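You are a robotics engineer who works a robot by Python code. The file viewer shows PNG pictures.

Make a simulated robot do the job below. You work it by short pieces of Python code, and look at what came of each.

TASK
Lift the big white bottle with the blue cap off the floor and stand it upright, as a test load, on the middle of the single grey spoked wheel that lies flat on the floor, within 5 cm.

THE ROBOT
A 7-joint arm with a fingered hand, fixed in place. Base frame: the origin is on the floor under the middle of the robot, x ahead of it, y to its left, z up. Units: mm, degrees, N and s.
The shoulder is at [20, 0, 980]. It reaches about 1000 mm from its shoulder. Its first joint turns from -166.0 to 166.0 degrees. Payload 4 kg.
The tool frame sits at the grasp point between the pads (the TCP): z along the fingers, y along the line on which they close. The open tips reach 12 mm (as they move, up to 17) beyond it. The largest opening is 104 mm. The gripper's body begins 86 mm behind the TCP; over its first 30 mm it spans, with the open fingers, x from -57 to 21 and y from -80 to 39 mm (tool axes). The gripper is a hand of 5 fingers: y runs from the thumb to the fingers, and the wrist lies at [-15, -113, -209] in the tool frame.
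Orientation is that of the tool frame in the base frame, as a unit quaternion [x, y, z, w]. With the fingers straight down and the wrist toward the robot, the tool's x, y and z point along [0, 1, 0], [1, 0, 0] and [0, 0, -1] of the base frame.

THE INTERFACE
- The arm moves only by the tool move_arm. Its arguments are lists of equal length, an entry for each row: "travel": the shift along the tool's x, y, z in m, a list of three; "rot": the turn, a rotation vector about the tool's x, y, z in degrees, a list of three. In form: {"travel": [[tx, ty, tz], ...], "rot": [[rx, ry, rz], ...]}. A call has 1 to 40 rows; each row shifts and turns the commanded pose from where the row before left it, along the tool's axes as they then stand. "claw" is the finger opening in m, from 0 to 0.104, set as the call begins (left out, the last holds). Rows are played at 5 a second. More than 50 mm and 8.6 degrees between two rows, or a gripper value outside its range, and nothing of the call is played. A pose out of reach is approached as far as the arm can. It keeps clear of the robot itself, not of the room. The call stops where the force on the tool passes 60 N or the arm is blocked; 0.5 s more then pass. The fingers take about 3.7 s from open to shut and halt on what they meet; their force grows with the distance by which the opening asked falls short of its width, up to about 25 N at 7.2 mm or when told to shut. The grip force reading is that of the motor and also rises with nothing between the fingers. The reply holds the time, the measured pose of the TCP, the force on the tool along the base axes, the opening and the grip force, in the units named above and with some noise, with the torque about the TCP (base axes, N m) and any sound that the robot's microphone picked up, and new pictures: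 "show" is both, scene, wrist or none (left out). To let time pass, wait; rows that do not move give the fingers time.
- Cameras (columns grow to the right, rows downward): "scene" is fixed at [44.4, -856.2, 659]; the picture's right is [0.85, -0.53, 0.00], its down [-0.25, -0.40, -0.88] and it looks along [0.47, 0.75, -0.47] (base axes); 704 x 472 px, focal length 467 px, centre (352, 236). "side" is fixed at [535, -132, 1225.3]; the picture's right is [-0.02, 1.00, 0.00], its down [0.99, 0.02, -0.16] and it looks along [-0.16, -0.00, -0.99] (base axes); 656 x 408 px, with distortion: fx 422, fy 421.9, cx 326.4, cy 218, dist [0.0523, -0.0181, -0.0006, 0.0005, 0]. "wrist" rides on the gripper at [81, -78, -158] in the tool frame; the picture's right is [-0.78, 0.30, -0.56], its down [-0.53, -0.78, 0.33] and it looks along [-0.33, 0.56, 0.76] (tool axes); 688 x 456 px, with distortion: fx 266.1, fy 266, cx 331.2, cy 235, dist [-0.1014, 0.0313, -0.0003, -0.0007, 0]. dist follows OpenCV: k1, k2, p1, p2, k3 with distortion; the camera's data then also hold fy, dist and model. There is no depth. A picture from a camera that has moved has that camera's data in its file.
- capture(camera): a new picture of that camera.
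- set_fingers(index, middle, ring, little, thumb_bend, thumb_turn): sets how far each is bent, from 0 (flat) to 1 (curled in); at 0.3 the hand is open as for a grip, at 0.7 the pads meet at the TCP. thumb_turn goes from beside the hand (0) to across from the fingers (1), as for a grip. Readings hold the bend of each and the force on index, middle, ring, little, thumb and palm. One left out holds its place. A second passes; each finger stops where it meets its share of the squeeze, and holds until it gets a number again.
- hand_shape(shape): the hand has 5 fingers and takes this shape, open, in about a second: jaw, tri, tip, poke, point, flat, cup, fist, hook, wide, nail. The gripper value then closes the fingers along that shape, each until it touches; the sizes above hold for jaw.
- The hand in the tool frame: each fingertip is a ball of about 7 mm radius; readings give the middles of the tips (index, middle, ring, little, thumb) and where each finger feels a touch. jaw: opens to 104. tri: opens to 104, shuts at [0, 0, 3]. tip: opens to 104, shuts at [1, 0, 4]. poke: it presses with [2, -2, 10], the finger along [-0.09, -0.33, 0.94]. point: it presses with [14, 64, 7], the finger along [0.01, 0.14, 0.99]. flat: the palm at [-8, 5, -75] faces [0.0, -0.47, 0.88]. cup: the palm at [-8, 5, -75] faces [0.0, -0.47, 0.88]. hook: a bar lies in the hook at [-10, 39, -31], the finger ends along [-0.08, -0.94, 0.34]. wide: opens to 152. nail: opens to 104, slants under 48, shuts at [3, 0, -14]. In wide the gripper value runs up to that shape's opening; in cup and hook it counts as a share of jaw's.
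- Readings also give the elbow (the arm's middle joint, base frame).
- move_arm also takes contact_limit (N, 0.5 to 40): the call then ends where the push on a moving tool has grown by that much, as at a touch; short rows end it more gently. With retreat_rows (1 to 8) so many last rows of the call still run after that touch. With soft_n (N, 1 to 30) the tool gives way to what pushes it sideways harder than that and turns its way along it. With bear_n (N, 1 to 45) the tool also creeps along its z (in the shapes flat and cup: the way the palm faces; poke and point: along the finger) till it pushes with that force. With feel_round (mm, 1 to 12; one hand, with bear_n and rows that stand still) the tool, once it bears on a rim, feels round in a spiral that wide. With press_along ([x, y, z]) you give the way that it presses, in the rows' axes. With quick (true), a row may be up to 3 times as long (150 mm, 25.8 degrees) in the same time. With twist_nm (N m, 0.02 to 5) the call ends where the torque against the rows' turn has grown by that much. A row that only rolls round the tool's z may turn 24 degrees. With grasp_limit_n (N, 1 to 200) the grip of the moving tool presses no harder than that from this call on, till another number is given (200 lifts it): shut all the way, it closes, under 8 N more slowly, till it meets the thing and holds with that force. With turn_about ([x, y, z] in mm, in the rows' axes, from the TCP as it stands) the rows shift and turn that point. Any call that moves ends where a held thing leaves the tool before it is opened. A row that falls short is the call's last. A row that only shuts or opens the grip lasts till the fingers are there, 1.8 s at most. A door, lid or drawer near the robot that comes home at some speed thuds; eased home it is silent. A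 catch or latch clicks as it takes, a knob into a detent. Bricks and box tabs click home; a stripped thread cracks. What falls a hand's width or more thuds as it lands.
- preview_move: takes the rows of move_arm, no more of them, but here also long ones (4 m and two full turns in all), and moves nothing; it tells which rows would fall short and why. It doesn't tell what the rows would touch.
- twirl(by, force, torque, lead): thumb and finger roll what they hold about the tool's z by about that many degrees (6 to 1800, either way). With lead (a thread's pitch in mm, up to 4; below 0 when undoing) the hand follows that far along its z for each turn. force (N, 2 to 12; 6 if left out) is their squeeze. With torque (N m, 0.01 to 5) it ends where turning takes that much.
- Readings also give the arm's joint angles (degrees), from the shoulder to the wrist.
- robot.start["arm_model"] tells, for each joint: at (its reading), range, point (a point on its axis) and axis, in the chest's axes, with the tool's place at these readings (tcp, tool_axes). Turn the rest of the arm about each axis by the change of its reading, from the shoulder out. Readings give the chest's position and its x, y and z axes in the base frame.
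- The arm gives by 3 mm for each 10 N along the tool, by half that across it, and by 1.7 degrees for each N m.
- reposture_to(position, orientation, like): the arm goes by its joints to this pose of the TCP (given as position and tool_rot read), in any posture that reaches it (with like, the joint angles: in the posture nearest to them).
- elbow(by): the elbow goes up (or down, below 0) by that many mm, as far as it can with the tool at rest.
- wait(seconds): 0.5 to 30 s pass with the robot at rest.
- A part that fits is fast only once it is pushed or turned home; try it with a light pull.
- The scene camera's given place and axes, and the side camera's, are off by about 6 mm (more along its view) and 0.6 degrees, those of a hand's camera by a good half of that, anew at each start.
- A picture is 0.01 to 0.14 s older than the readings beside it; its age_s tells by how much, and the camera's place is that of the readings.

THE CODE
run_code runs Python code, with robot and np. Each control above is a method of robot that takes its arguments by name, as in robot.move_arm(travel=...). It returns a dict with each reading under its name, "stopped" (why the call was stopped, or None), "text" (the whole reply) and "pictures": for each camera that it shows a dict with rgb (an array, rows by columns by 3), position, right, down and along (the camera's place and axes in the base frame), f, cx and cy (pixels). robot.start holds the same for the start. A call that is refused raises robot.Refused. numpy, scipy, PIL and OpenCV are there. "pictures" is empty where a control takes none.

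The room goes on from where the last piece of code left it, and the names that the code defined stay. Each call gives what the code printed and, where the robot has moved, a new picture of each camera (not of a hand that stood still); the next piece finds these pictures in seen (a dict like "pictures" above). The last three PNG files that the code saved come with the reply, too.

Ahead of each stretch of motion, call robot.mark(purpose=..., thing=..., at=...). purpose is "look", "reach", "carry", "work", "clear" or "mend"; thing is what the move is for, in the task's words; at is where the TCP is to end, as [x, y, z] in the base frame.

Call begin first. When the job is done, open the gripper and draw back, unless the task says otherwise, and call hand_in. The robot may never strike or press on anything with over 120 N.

Request:
begin()

```text
The code runs in /workdir/runs/start0.
time: 0.0
position: [500.0, -82.9, 408.5]
tool_rot: [0.707, 0.707, 0.0, 0.0]
wrist_force: [-0.6, -0.2, -0.4]
moment: [-0.02, 0.0, 0.0]
opening: 103.5
finger_force: 0.2
shape: jaw
bend: [0.3, 0.3, 0.3, 0.3, 0.3, 0.97]
finger forces: [0.0, 0.0, 0.0, 0.0, 0.0, 0.1]
fingertips: [[5.8, 57.7, 2.8], [-11.2, 58.0, 4.1], [-28.6, 58.7, 0.3], [-42.9, 56.7, -19.0], [0.1, -58.8, 2.1]]
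joint angles: [16.9, 87.3, 2.1, 92.7, -14.1, -36.5, -3.4]
elbow: [383.3, -111.5, 999.3]
chest position: [0.6, -0.5, 979.8]
chest axes: [[1.0, 0.0, 0.0], [0.0, 1.0, 0.0], [0.0, 0.0, 1.0]]
at 0 s; pictures: scene, wrist, side
```

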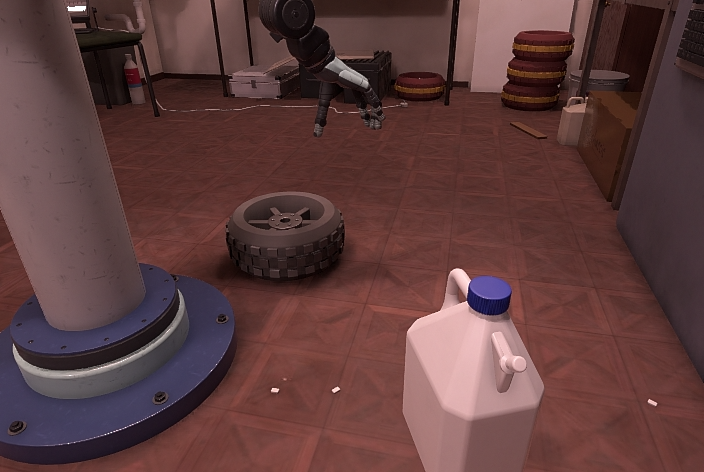

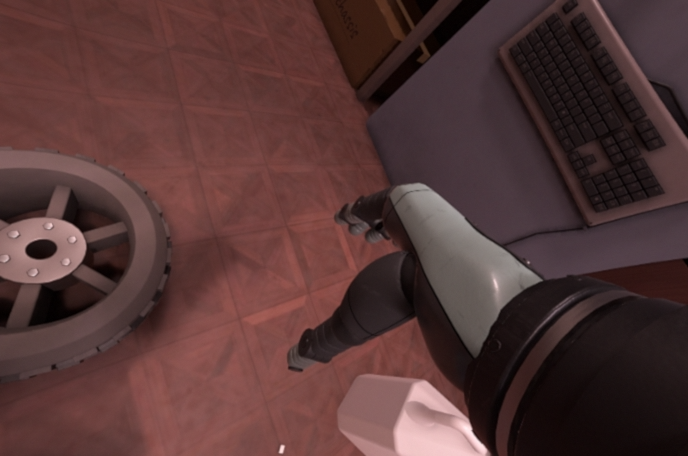

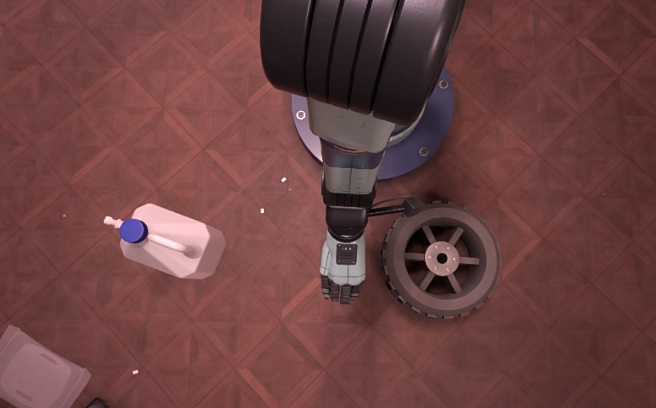

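```python
from PIL import Image
import cv2, json
S=robot.start
print({k:v for k,v in S.items() if k not in('pictures','text')})
P=S['pictures']
for k,p in P.items():
    print(k,{a:b for a,b in p.items() if a!='rgb'})
def zoom(p,box,s,name):
    im=Image.fromarray(p['rgb']).crop(box)
    im=im.resize((im.width*s,im.height*s),Image.BICUBIC)
    im.save(name)
zoom(P['scene'],(380,252,570,472),5,'a.png')
zoom(P['side'],(90,185,240,295),7,'b.png')
zoom(P['side'],(370,190,510,330),7,'c.png')
```

```text
{'stopped': None, 'time': 0.0, 'position': [500.0, -82.9, 408.5], 'tool_rot': [0.707, 0.707, 0.0, 0.0], 'wrist_force': [-0.6, -0.2, -0.4], 'moment': [-0.02, 0.0, 0.0], 'opening': 103.5, 'finger_force': 0.2, 'shape': 'jaw', 'bend': [0.3, 0.3, 0.3, 0.3, 0.3, 0.97], 'finger forces': [0.0, 0.0, 0.0, 0.0, 0.0, 0.1], 'fingertips': [[5.8, 57.7, 2.8], [-11.2, 58.0, 4.1], [-28.6, 58.7, 0.3], [-42.9, 56.7, -19.0], [0.1, -58.8, 2.1]], 'joint angles': [16.9, 87.3, 2.1, 92.7, -14.1, -36.5, -3.4], 'elbow': [383.3, -111.5, 999.3], 'chest position': [0.6, -0.5, 979.8], 'chest axes': [[1.0, 0.0, 0.0], [0.0, 1.0, 0.0], [0.0, 0.0, 1.0]], 'arm_model': {'at': [16.93, 87.27, 2.11, 92.75, -14.09, -36.47, -3.41], 'range': [[-164.0, 164.0], [-84.0, 118.0], [-147.0, 147.0], [2.0, 152.0], [-164.0, 164.0], [-115.0, 115.0], [-172.0, 172.0]], 'point': [[20.0, 0.0, -190.0], [20.0, 0.0, 0.0], [128.9, -33.2, 5.4], [383.1, -110.6, 18.1], [384.4, -106.3, -103.4], [387.0, -97.1, -361.7], [429.2, -97.1, -417.6]], 'axis': [[0.0, 0.0, -1.0], [0.2913, 0.9566, 0.0], [0.9556, -0.2909, 0.0476], [0.2894, 0.9565, 0.0368], [0.0104, 0.0354, -0.9993], [0.0476, 0.9982, 0.0358], [0.602, -0.0001, -0.7985]], 'slides': [False, False, False, False, False, False, False], 'tcp': [500.6, -82.1, -570.9], 'tool_axes': [[0.0001, 1.0,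 0.0], [1.0, -0.0001, 0.0002], [0.0002, 0.0, -1.0]]}}
scene {'position': array([  44.4, -856.2,  659. ]), 'right': array([ 0.8473, -0.5311,  0.    ]), 'down': array([-0.2501, -0.3989, -0.8822]), 'along': array([ 0.4686,  0.7475, -0.4708]), 'f': 467.1, 'cx': 352.0, 'cy': 236.0, 'age_s': 0.038}
wrist {'position': array([ 4.230e+02, -5.000e-01,  5.674e+02]), 'right': array([ 0.296 , -0.7766,  0.5561]), 'down': array([-0.7777, -0.534 , -0.3317]), 'along': array([ 0.5546, -0.3343, -0.762 ]), 'f': 266.1, 'cx': 331.2, 'cy': 235.0, 'fy': 266.0, 'dist': array([-0.1014,  0.0313, -0.0003, -0.0007,  0.    ]), 'model': 'radial', 'age_s': 0.032}
side {'position': array([ 535. , -132. , 1225.3]), 'right': array([-0.021 ,  0.9998,  0.    ]), 'down': array([ 0.9875,  0.0208, -0.1564]), 'along': array([-0.1564, -0.0033, -0.9877]), 'f': 422.0, 'cx': 326.4, 'cy': 218.0, 'fy': 421.9, 'dist': array([ 0.0523, -0.0181, -0.0006,  0.0005,  0.    ]), 'model': 'radial', 'age_s': 0.043}
at 0 s; pictures: a.png, b.png, c.png
```

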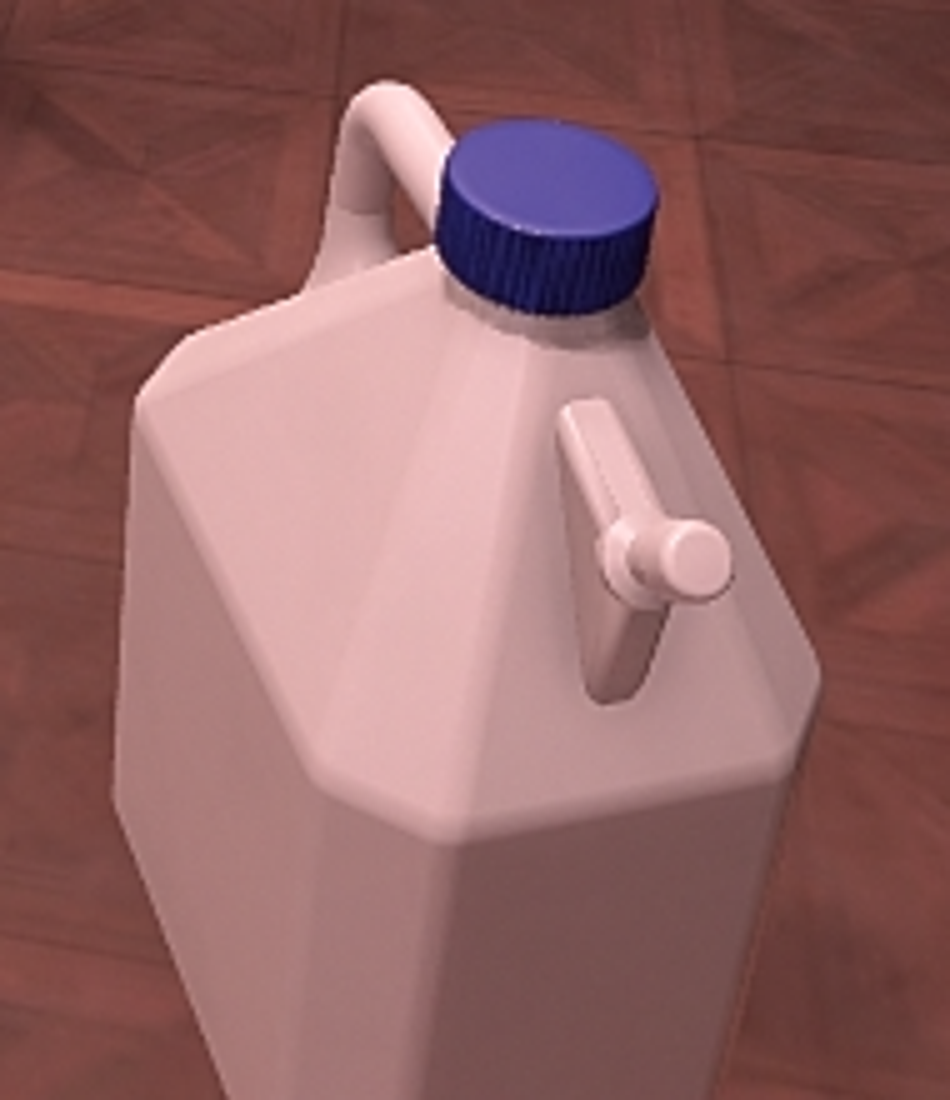

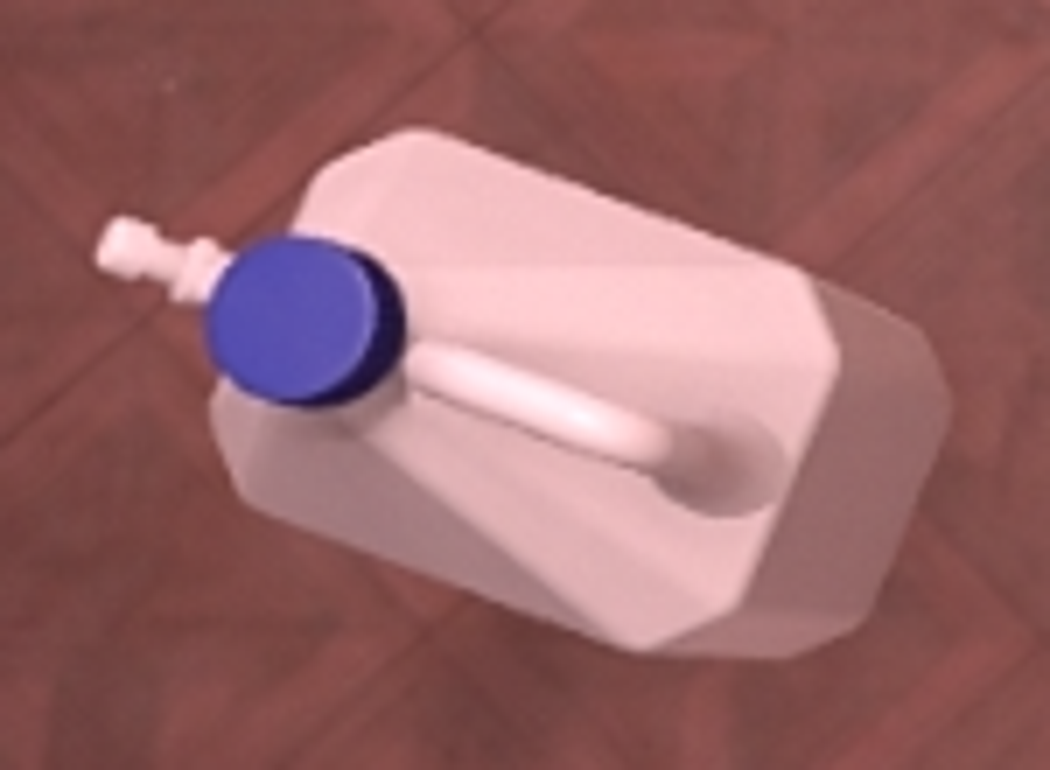

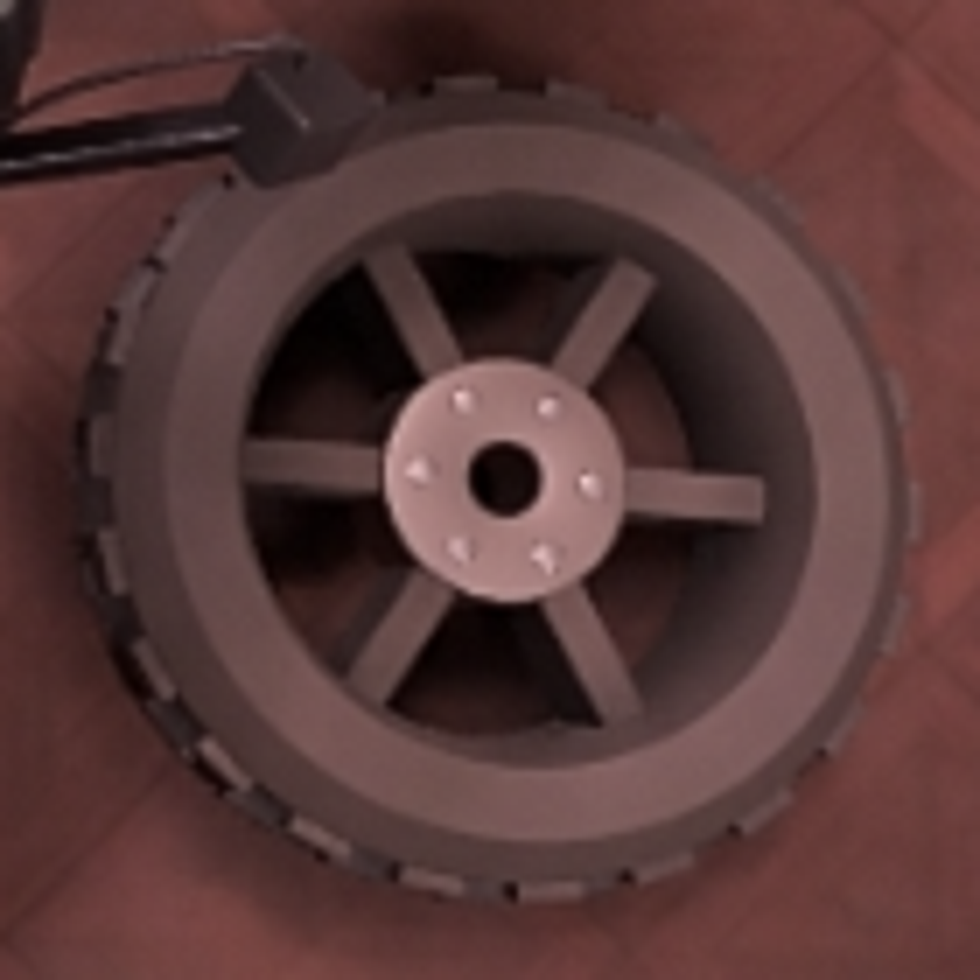

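```python
def ray(p,uv):
    K=np.array([[p['f'],0,p['cx']],[0,p.get('fy',p['f']),p['cy']],[0,0,1]])
    d=np.array(p.get('dist',np.zeros(5)),float)
    n=cv2.undistortPointsIter(np.array([[uv]],float),K,d,None,None,(3,100,1e-9))[0,0]
    v=n[0]*p['right']+n[1]*p['down']+p['along']
    return np.array(p['position'],float),v/np.linalg.norm(v)
def proj(p,X):
    X=np.atleast_2d(np.array(X,float))-p['position']
    Xc=np.stack([X@p['right'],X@p['down'],X@p['along']],1)
    K=np.array([[p['f'],0,p['cx']],[0,p.get('fy',p['f']),p['cy']],[0,0,1]])
    d=np.array(p.get('dist',np.zeros(5)),float)
    return cv2.projectPoints(Xc,np.zeros(3),np.zeros(3),K,d)[0][:,0]
def tri(*rs):
    A=np.zeros((3,3));b=np.zeros(3)
    for o,v in rs:
        M=np.eye(3)-np.outer(v,v);A+=M;b+=M@o
    X=np.linalg.solve(A,b)
    return X.round(1),[round(float(np.linalg.norm(np.cross(X-o,v))),1) for o,v in rs]
def onz(p,uv,z):
    o,v=ray(p,uv);return (o+v*(z-o[2])/v[2]).round(1)
sc,sd,wr=P['scene'],P['side'],P['wrist']
A=lambda x,y:(380+x/5-.5,252+y/5-.5)
B=lambda x,y:(90+x/7-.5,185+y/7-.5)
C=lambda x,y:(370+x/7-.5,190+y/7-.5)
print('cap top',tri(ray(sc,A(551,178)),ray(sd,B(290,320))))
print('spout tip',tri(ray(sc,A(698,562)),ray(sd,B(116,243))))
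print('shoulder near-left corner',tri(ray(sc,A(318,775)),ray(sd,B(415,128))))
print('shoulder far-left corner',tri(ray(sc,A(140,405)),ray(sd,B(800,272))))
print('shoulder far-left 2',tri(ray(sc,A(190,338)),ray(sd,B(835,358))))
print('shoulder right',tri(ray(sc,A(820,678)),ray(sd,B(245,500))))
print('shoulder right2',tri(ray(sc,A(785,772)),ray(sd,B(212,410))))
print('bottom far-left',tri(ray(sc,A(116,800)),ray(sd,B(920,330))))
print('handle bend',tri(ray(sc,A(385,105)),ray(sd,B(615,430))))
print('hub',tri(ray(sc,(285.5,219.5)),ray(sd,C(505,479)),ray(wr,(41,249))))
zoom(sc,(215,180,355,290),7,'a.png')
zoom(wr,(0,130,200,390),4,'b.png')
zoom(wr,(320,356,520,456),5,'c.png')
```

```text
cap top (array([ 431.3, -546.3,  339.1]), [2.8, 2.8])
spout tip (array([ 402.6, -624.3,  293.1]), [3.2, 3.2])
shoulder near-left corner (array([ 348.9, -571. ,  208.9]), [4.2, 4.2])
shoulder far-left corner (array([ 397.7, -436.5,  207.1]), [5.8, 5.8])
shoulder far-left 2 (array([ 427.9, -422. ,  209.6]), [6.0, 6.0])
shoulder right (array([ 477.9, -616.3,  209.7]), [3.4, 3.4])
shoulder right2 (array([ 447.2, -630.9,  208.1]), [3.1, 3.1])
bottom far-left (array([ 398.1, -436.5,   41.2]), [6.8, 6.8])
handle bend (array([ 460.6, -461. ,  303.8]), [4.3, 4.3])
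hub (array([469.3, 163.3, 128.7]), [9.3, 9.8, 5.1])
at 0 s; pictures: a.png, b.png, c.png
```

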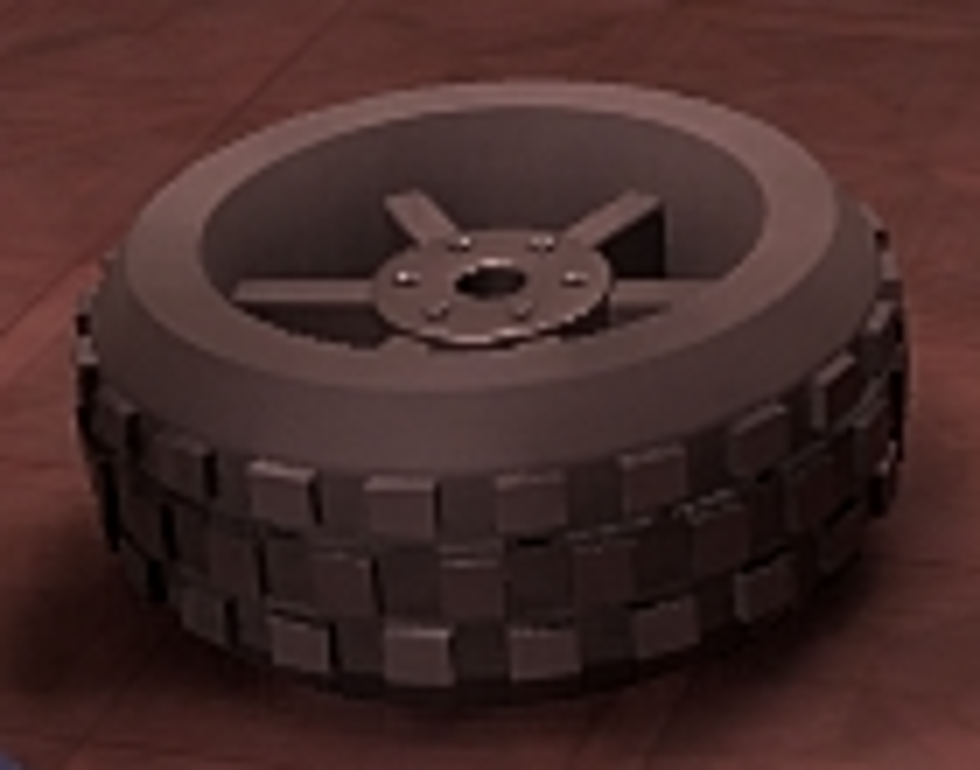

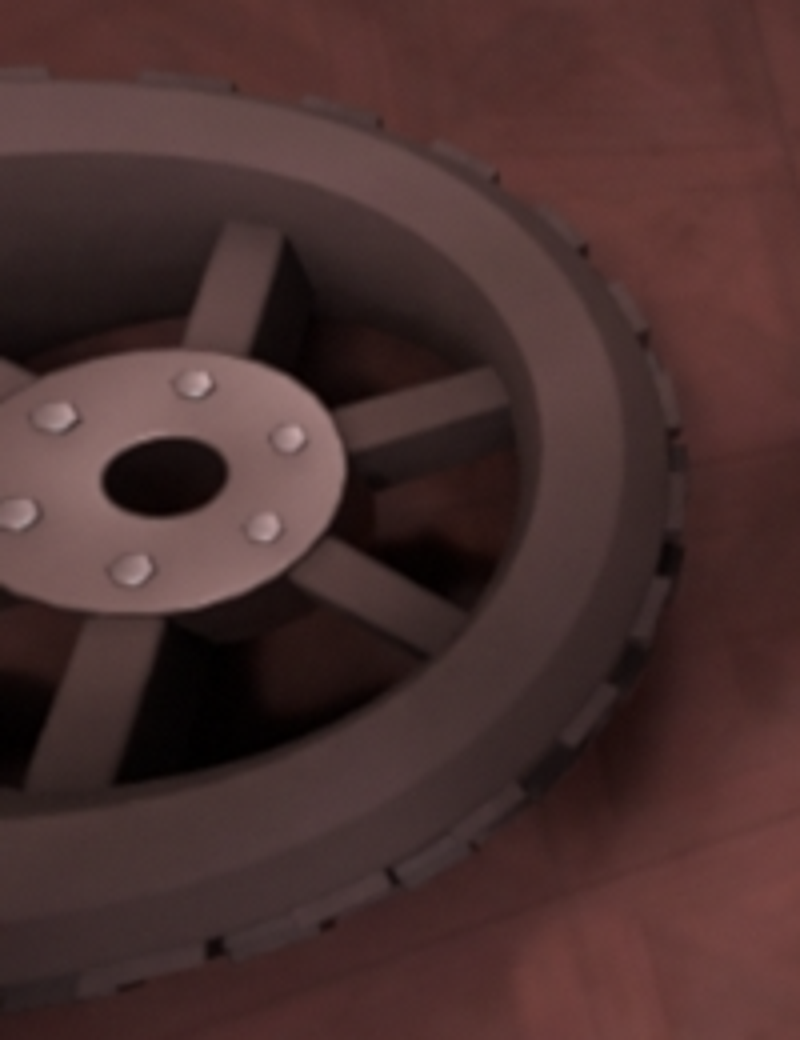

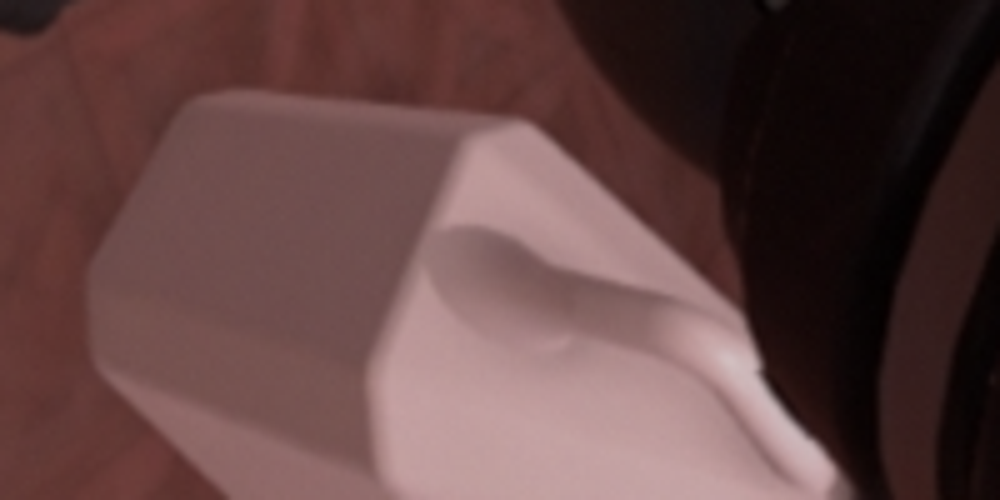

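```python
def avg(cam,n=8):
    ps=[robot.capture(camera=cam) for _ in range(n)]
    ps=[q['pictures'][cam] for q in ps]
    p=dict(ps[-1]);p['rgb']=np.mean([q['rgb'].astype(float) for q in ps],0).round().astype(np.uint8)
    for k in('position','right','down','along'):
        p[k]=np.mean([q[k] for q in ps],0)
    return p
sc,sd,wr=avg('scene'),avg('side'),avg('wrist')
sc0,sd0,wr0=sc,sd,wr
print(wr['position'],wr['along'])
def zoom(p,box,s,name,g=1.0):
    a=(255*(p['rgb']/255.)**g).astype(np.uint8)
    im=Image.fromarray(a).crop(box)
    im=im.resize((im.width*s,im.height*s),Image.BICUBIC)
    im.save(name)
zoom(sc,(0,0,704,472),2,'a.png',.7)
zoom(sd,(0,0,656,408),2,'b.png',.8)
zoom(wr,(0,0,688,456),2,'c.png',.7)
```

```text
[ 4.230e+02 -5.000e-01  5.674e+02] [ 0.5546 -0.3343 -0.762 ]
at 0 s; pictures: a.png, b.png, c.png
```

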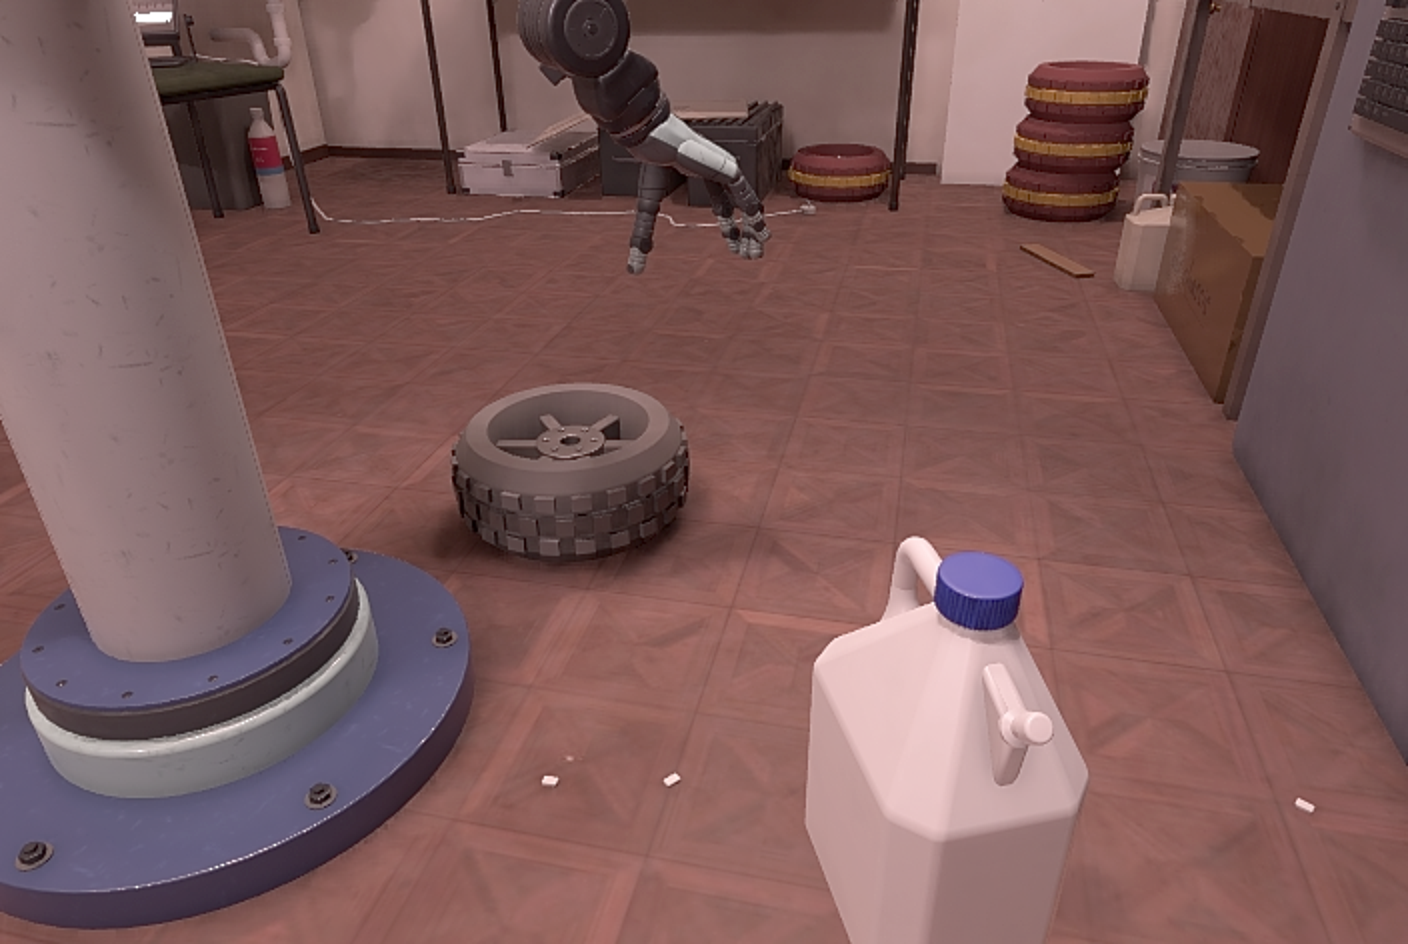

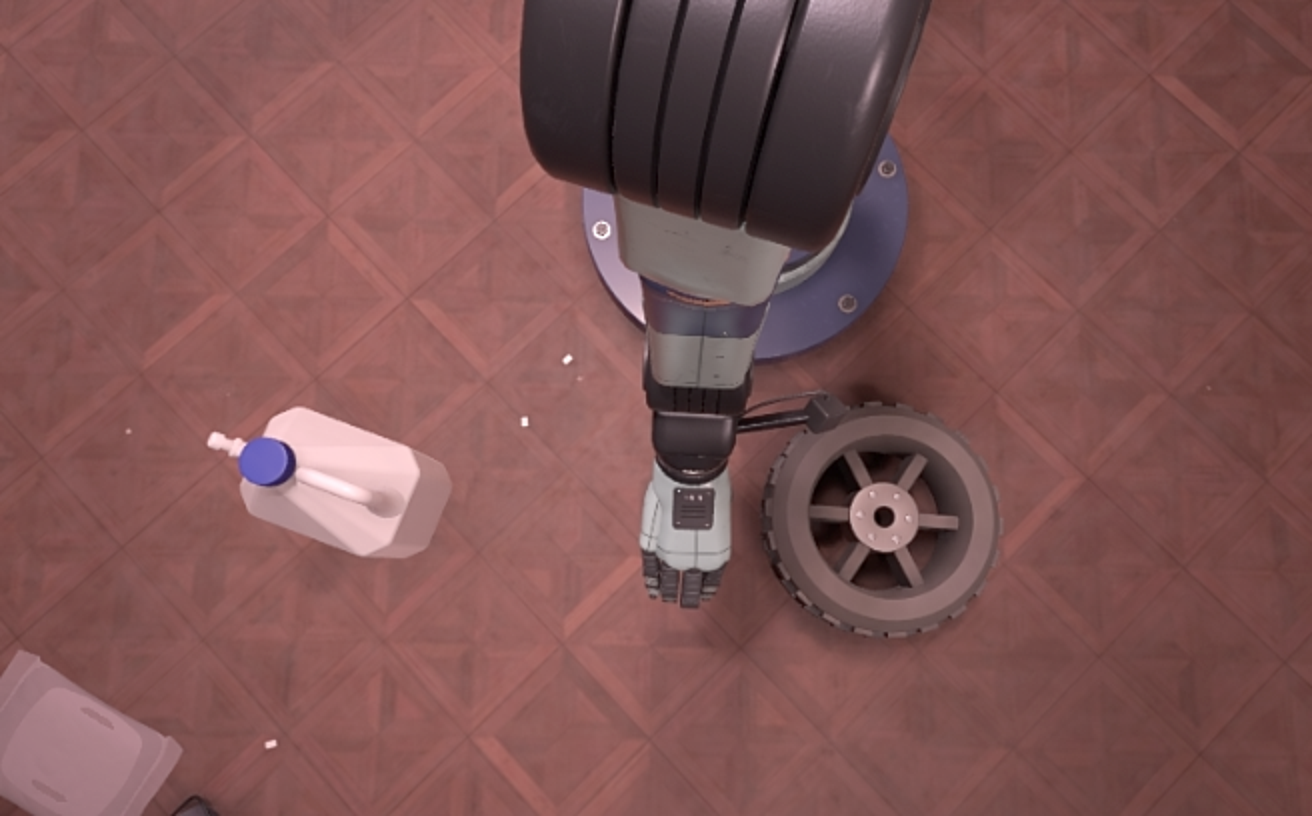

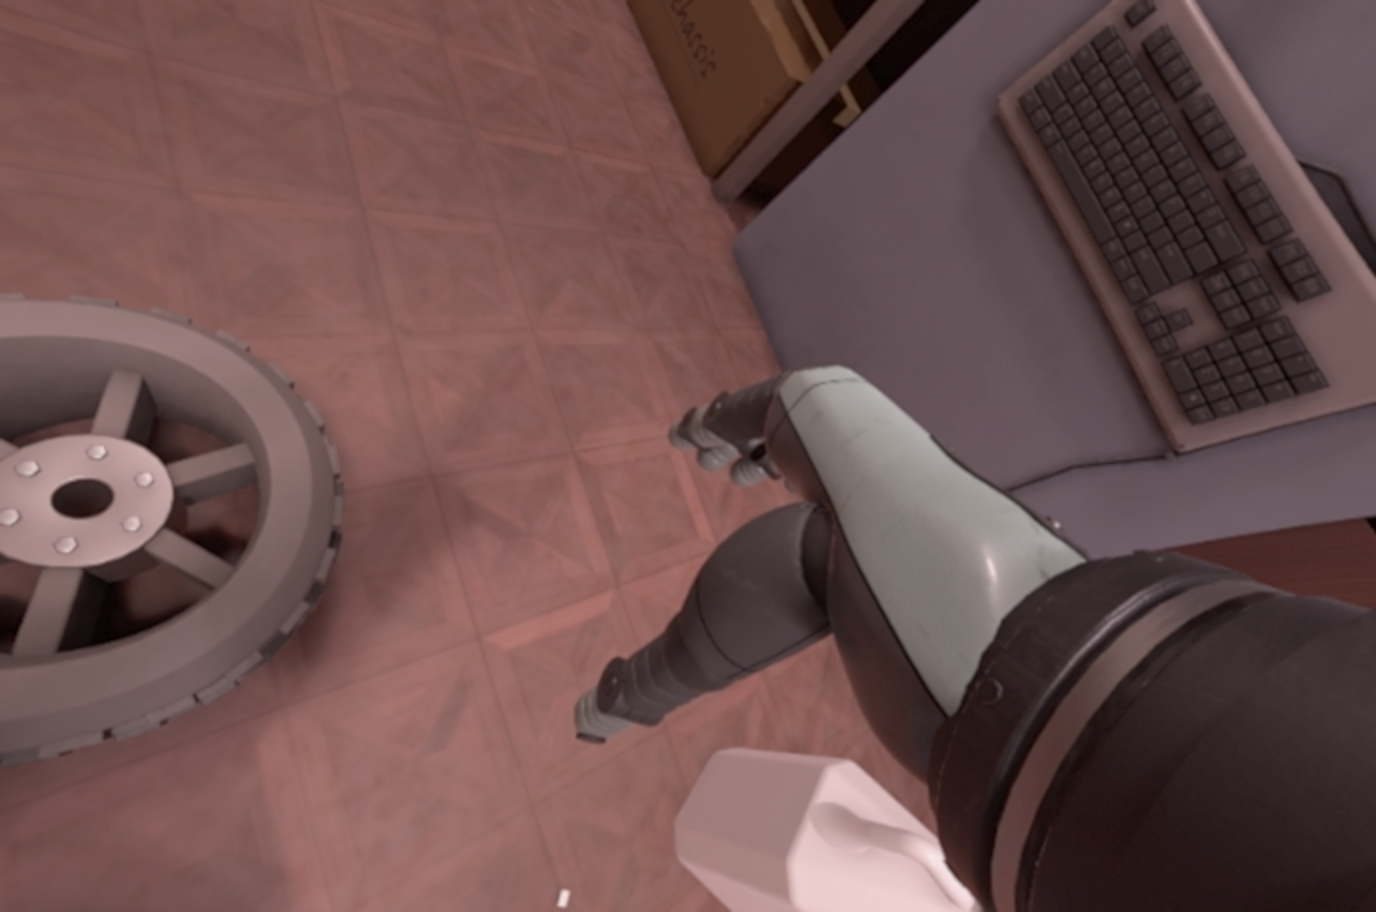

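```python
from scipy.spatial.transform import Rotation as Rot
from scipy.optimize import least_squares
def ortho(p,z,x0,x1,y0,y1,res):
    xs=np.arange(x0,x1,res);ys=np.arange(y0,y1,res)
    X,Y=np.meshgrid(xs,ys,indexing='ij')
    pts=np.stack([X.ravel(),Y.ravel(),np.full(X.size,z)],1)
    d=pts-p['position'];zc=d@p['along'];x=d@p['right']/zc;y=d@p['down']/zc
    k=np.array(p.get('dist',np.zeros(5)));r2=x*x+y*y
    f=1+k[0]*r2+k[1]*r2*r2
    xd=x*f+2*k[2]*x*y+k[3]*(r2+2*x*x);yd=y*f+k[2]*(r2+2*y*y)+2*k[3]*x*y
    u=(p['f']*xd+p['cx']);v=(p.get('fy',p['f'])*yd+p['cy'])
    u[zc<=0]=-100
    return cv2.remap(p['rgb'],u.reshape(X.shape).astype(np.float32),v.reshape(X.shape).astype(np.float32),cv2.INTER_CUBIC)
box=(100,1000,-800,600,2.0)
O={n:ortho(p,0,*box) for n,p in(('sc',sc),('sd',sd),('wr',wr))}
def hp(a):
    g=a.astype(np.float32).mean(2)+1
    return cv2.GaussianBlur(np.log(g),(0,0),1.0)-cv2.GaussianBlur(np.log(g),(0,0),7)
H={n:hp(o) for n,o in O.items()}
for n,f in zip(O,'abc'):
    Image.fromarray(np.clip(128+H[n]*1200,0,255).astype(np.uint8)).resize((1400,900)).save(f+'.png')
```

```text
at 0 s; pictures: a.png, b.png, c.png
```

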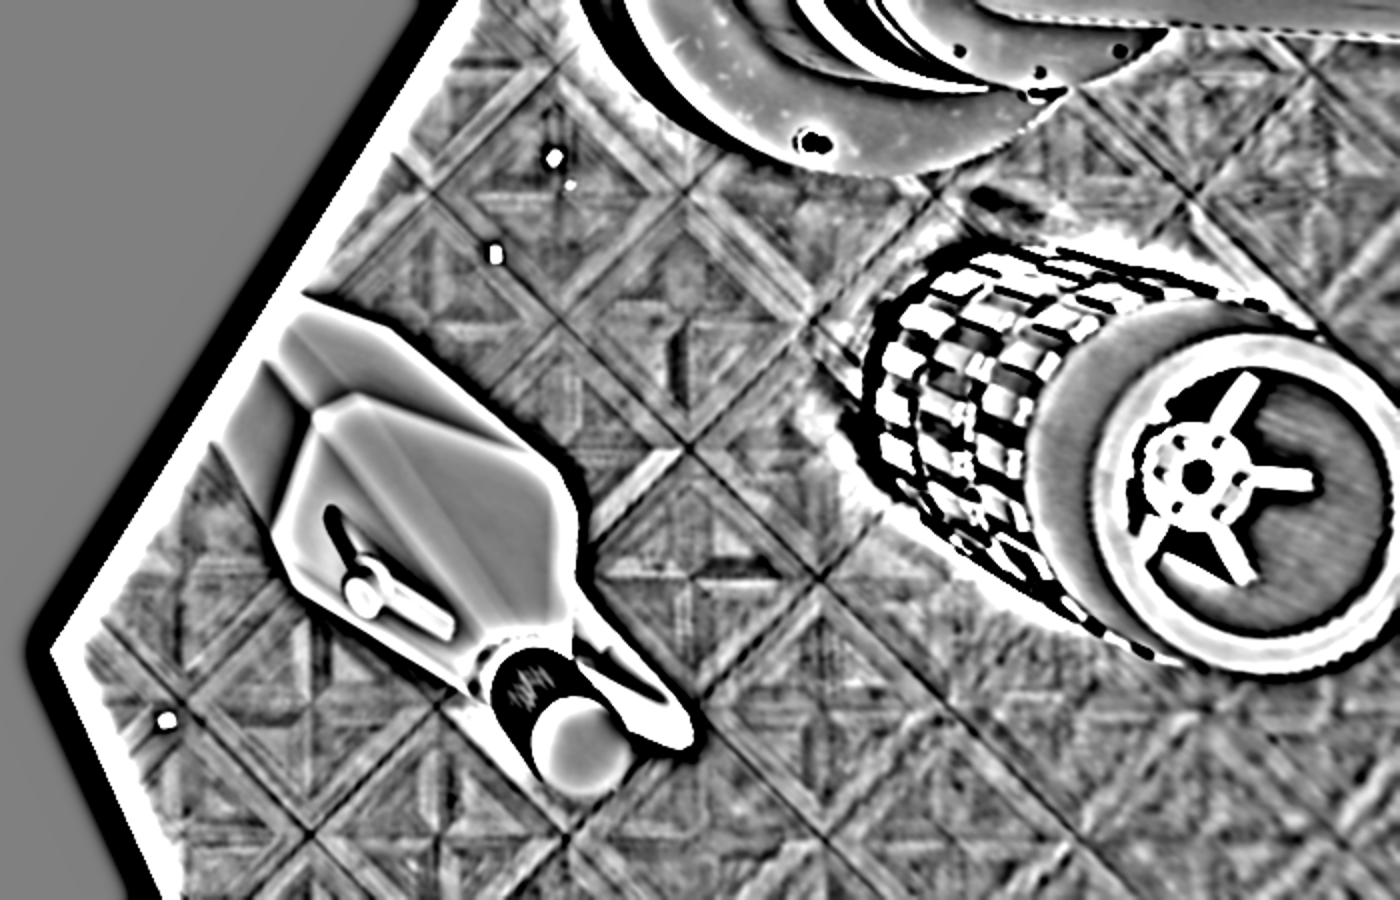

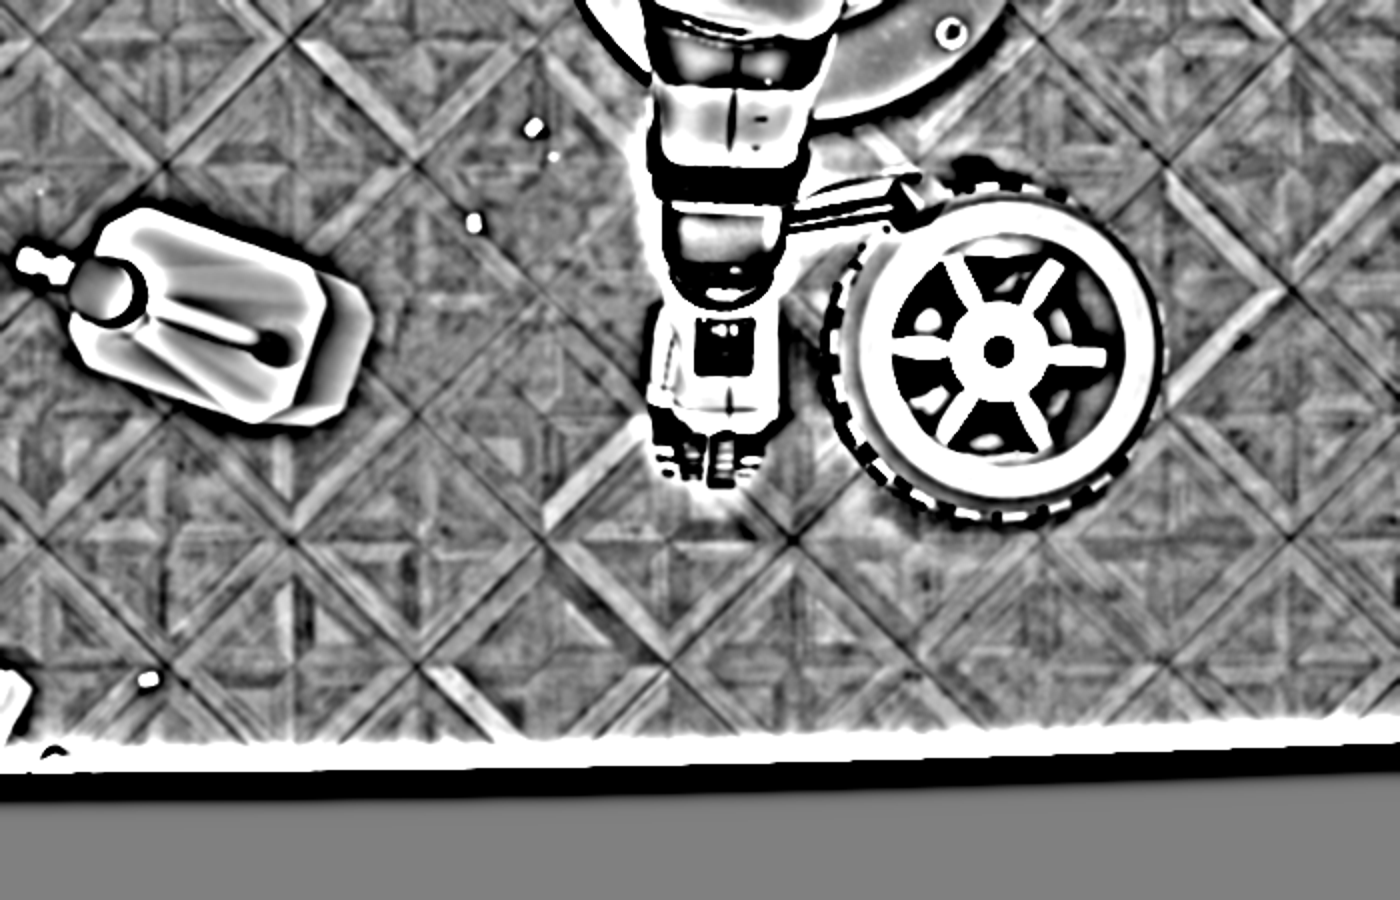

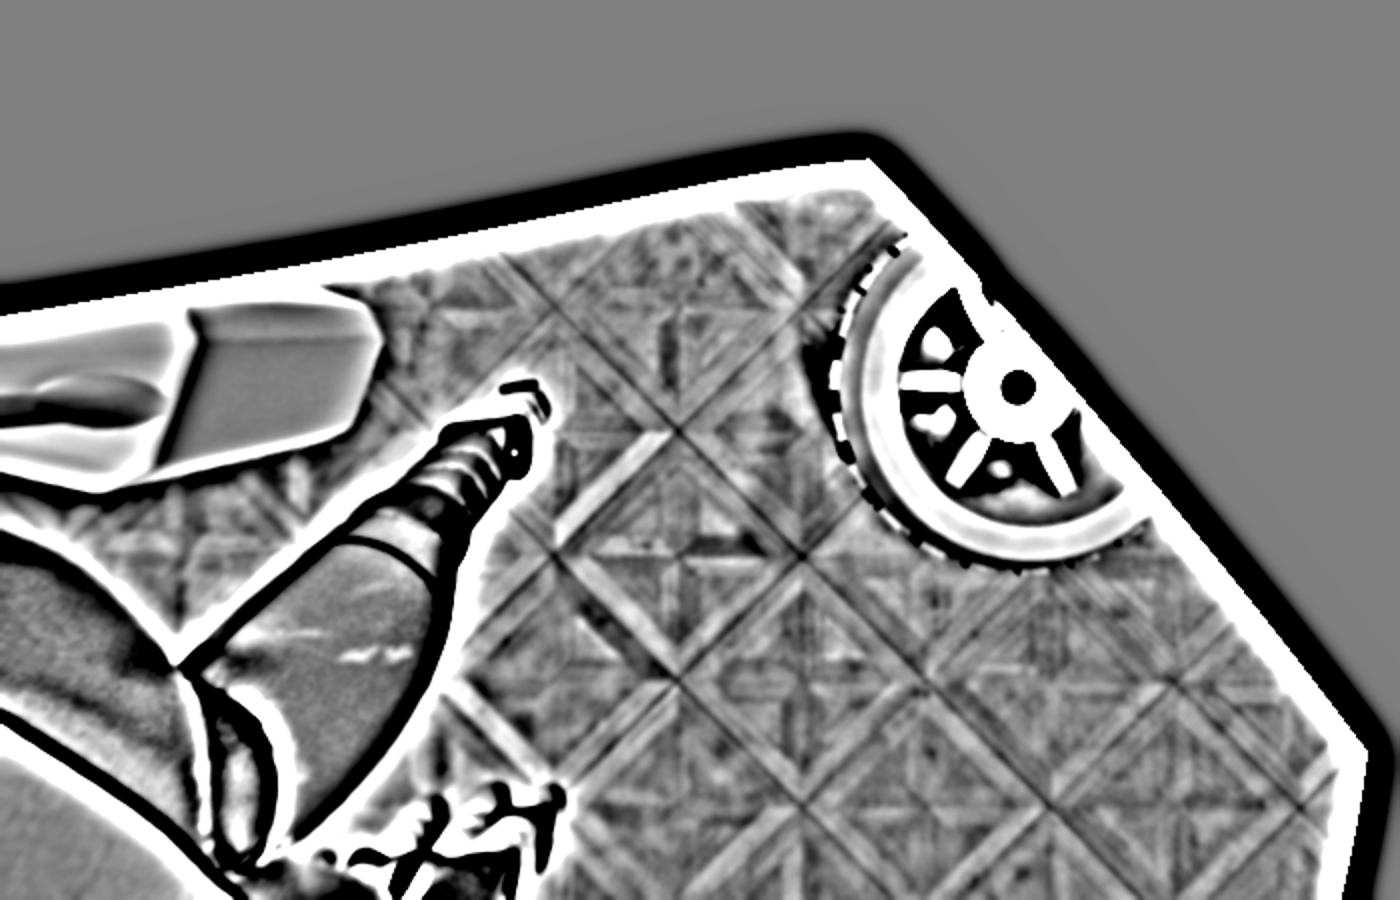

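```python
def matches(pa,pb,box,search=28,hw=22,step=25,thr=.6):
    Ha=hp(ortho(pa,0,*box));Hb=hp(ortho(pb,0,*box));out=[]
    for i in range(hw+search,Ha.shape[0]-hw-search,step):
        for j in range(hw+search,Ha.shape[1]-hw-search,step):
            T=Ha[i-hw:i+hw+1,j-hw:j+hw+1]
            if np.abs(T).max()>.2 or T.std()<.012: continue
            W=np.clip(Hb[i-hw-search:i+hw+search+1,j-hw-search:j+hw+search+1],-.3,.3)
            r=cv2.matchTemplate(W,T,cv2.TM_CCOEFF_NORMED)
            a,b=np.unravel_index(r.argmax(),r.shape)
            if r[a,b]<thr or a in(0,2*search) or b in(0,2*search): continue
            da=.5*(r[a-1,b]-r[a+1,b])/(r[a-1,b]-2*r[a,b]+r[a+1,b]);db=.5*(r[a,b-1]-r[a,b+1])/(r[a,b-1]-2*r[a,b]+r[a,b+1])
            Xa=np.array([box[0]+i*box[4],box[2]+j*box[4],0]);Xb=Xa+np.array([a+da-search,b+db-search,0])*box[4]
            out.append((proj(pa,Xa)[0],proj(pb,Xb)[0],Xa,Xb-Xa,r[a,b]))
    return out
bx=(0,1300,-900,900,2.0)
M={('sc','sd'):matches(sc0,sd0,bx,thr=.68),('wr','sd'):matches(wr0,sd0,bx,thr=.68),('wr','sc'):matches(wr0,sc0,bx,thr=.68)}
for k,m in M.items():
    d=np.array([q[3] for q in m]);print(k,len(m),np.median(d,0),d.std(0))
def adj(p,v):
    q=dict(p);R=Rot.from_rotvec(np.radians(v[3:6])).as_matrix()
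    q['position']=p['position']+v[:3]
    for k in('right','down','along'):q[k]=R@p[k]
    return q
def rays(p,uv):
    K=np.array([[p['f'],0,p['cx']],[0,p.get('fy',p['f']),p['cy']],[0,0,1]])
    d=np.array(p.get('dist',np.zeros(5)),float)
    n=cv2.undistortPointsIter(np.array(uv,float).reshape(-1,1,2),K,d,None,None,(3,100,1e-9))[:,0]
    v=n[:,:1]*p['right']+n[:,1:]*p['down']+p['along']
    return v/np.linalg.norm(v,axis=1,keepdims=True)
def onzs(p,uv,z):
    v=rays(p,uv);o=p['position'];return o+v*((z-o[2])/v[:,2:3])
def tri0(*rs):
    A_=np.zeros((3,3));b=np.zeros(3)
    for o,v in rs:
        M_=np.eye(3)-np.outer(v,v);A_+=M_;b+=M_@o
    return np.linalg.solve(A_,b)
D=lambda x,y:(215+x/7-.5,180+y/7-.5)
E=lambda x,y:(x/4-.5,130+y/4-.5)
pts=[{'sc':A(551,178),'sd':B(290,320)},{'sc':A(698,562),'sd':B(116,243)},
 {'sc':D(491,278),'sd':C(505,479),'wr':E(165,476)}]
Rt=Rot.from_quat(S['tool_rot']).as_matrix()
thumb=np.array(S['position'])+Rt@np.array(S['fingertips'][4])
print('thumb',thumb,proj(sc0,thumb),proj(wr0,thumb))
def res(v):
    c={'sc':adj(sc0,v[:6]),'sd':adj(sd0,v[6:12]),'wr':adj(wr0,v[12:18])}
    r=[]
    for (a,b),m in M.items():
        Xa=onzs(c[a],[q[0] for q in m],0)
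        r+=list(((proj(c[b],Xa)-np.array([q[1] for q in m]))/.6).ravel())
    for q in pts:
        X=tri0(*[ray(c[k],uv) for k,uv in q.items()])
        for k,uv in q.items(): r+=list((proj(c[k],X)[0]-uv)/.5)
    r=np.array(r);r=np.sign(r)*np.sqrt(2*np.log1p(r*r/2))
    pr=v/np.array([5,5,5,.45,.45,.45]*2+[3,3,3,.25,.25,.25])
    return np.r_[r,pr]
o=least_squares(res,np.zeros(18),x_scale=np.array([5,5,5,.4,.4,.4]*3));print(o.x.round(2).reshape(3,6),np.median(np.abs(o.fun)))
V=o.x
sc,sd,wr=adj(sc0,V[:6]),adj(sd0,V[6:12]),adj(wr0,V[12:])
print('thumb',proj(sc,thumb),proj(wr,thumb))
for q in pts: print(tri(*[ray({'sc':sc,'sd':sd,'wr':wr}[k],uv) for k,uv in q.items()]))
zoom(sc,(290,80,400,150),9,'a.png',.7)
zoom(sd,(280,50,470,200),6,'b.png',.8)
zoom(sc,(0,250,250,472),5,'c.png',.7)
```

```text
('sc', 'sd') 105 [-33.96638663 -27.24563682   0.        ] [23.25957686 10.40884665  0.        ]
('wr', 'sd') 58 [-15.20145425  -9.56754084   0.        ] [22.03595108 12.48550653  0.        ]
('wr', 'sc') 139 [34.30992579 24.56779081  0.        ] [13.2934951  12.37426684  0.        ]
thumb [441.2 -82.8 406.4] [[312.5659162  138.18450636]] [[298.45190681 369.38291291]]
[[-0.65 -0.25  1.46 -0.22  1.05  0.05]
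 [ 4.55  2.51 -5.31  0.22 -0.38 -0.24]
 [-1.4  -0.81  3.05 -0.21  0.29  0.04]] 0.2424803522144362
thumb [[314.89898073 133.00568417]] [[295.4576141  364.76798315]]
(array([ 437.1, -541.1,  324. ]), [0.2, 0.2])
(array([ 408.2, -620.1,  275.8]), [0.5, 0.5])
(array([471.2, 175.7, 107. ]), [0.1, 0.4, 0.4])
at 0 s; pictures: a.png, b.png, c.png
```

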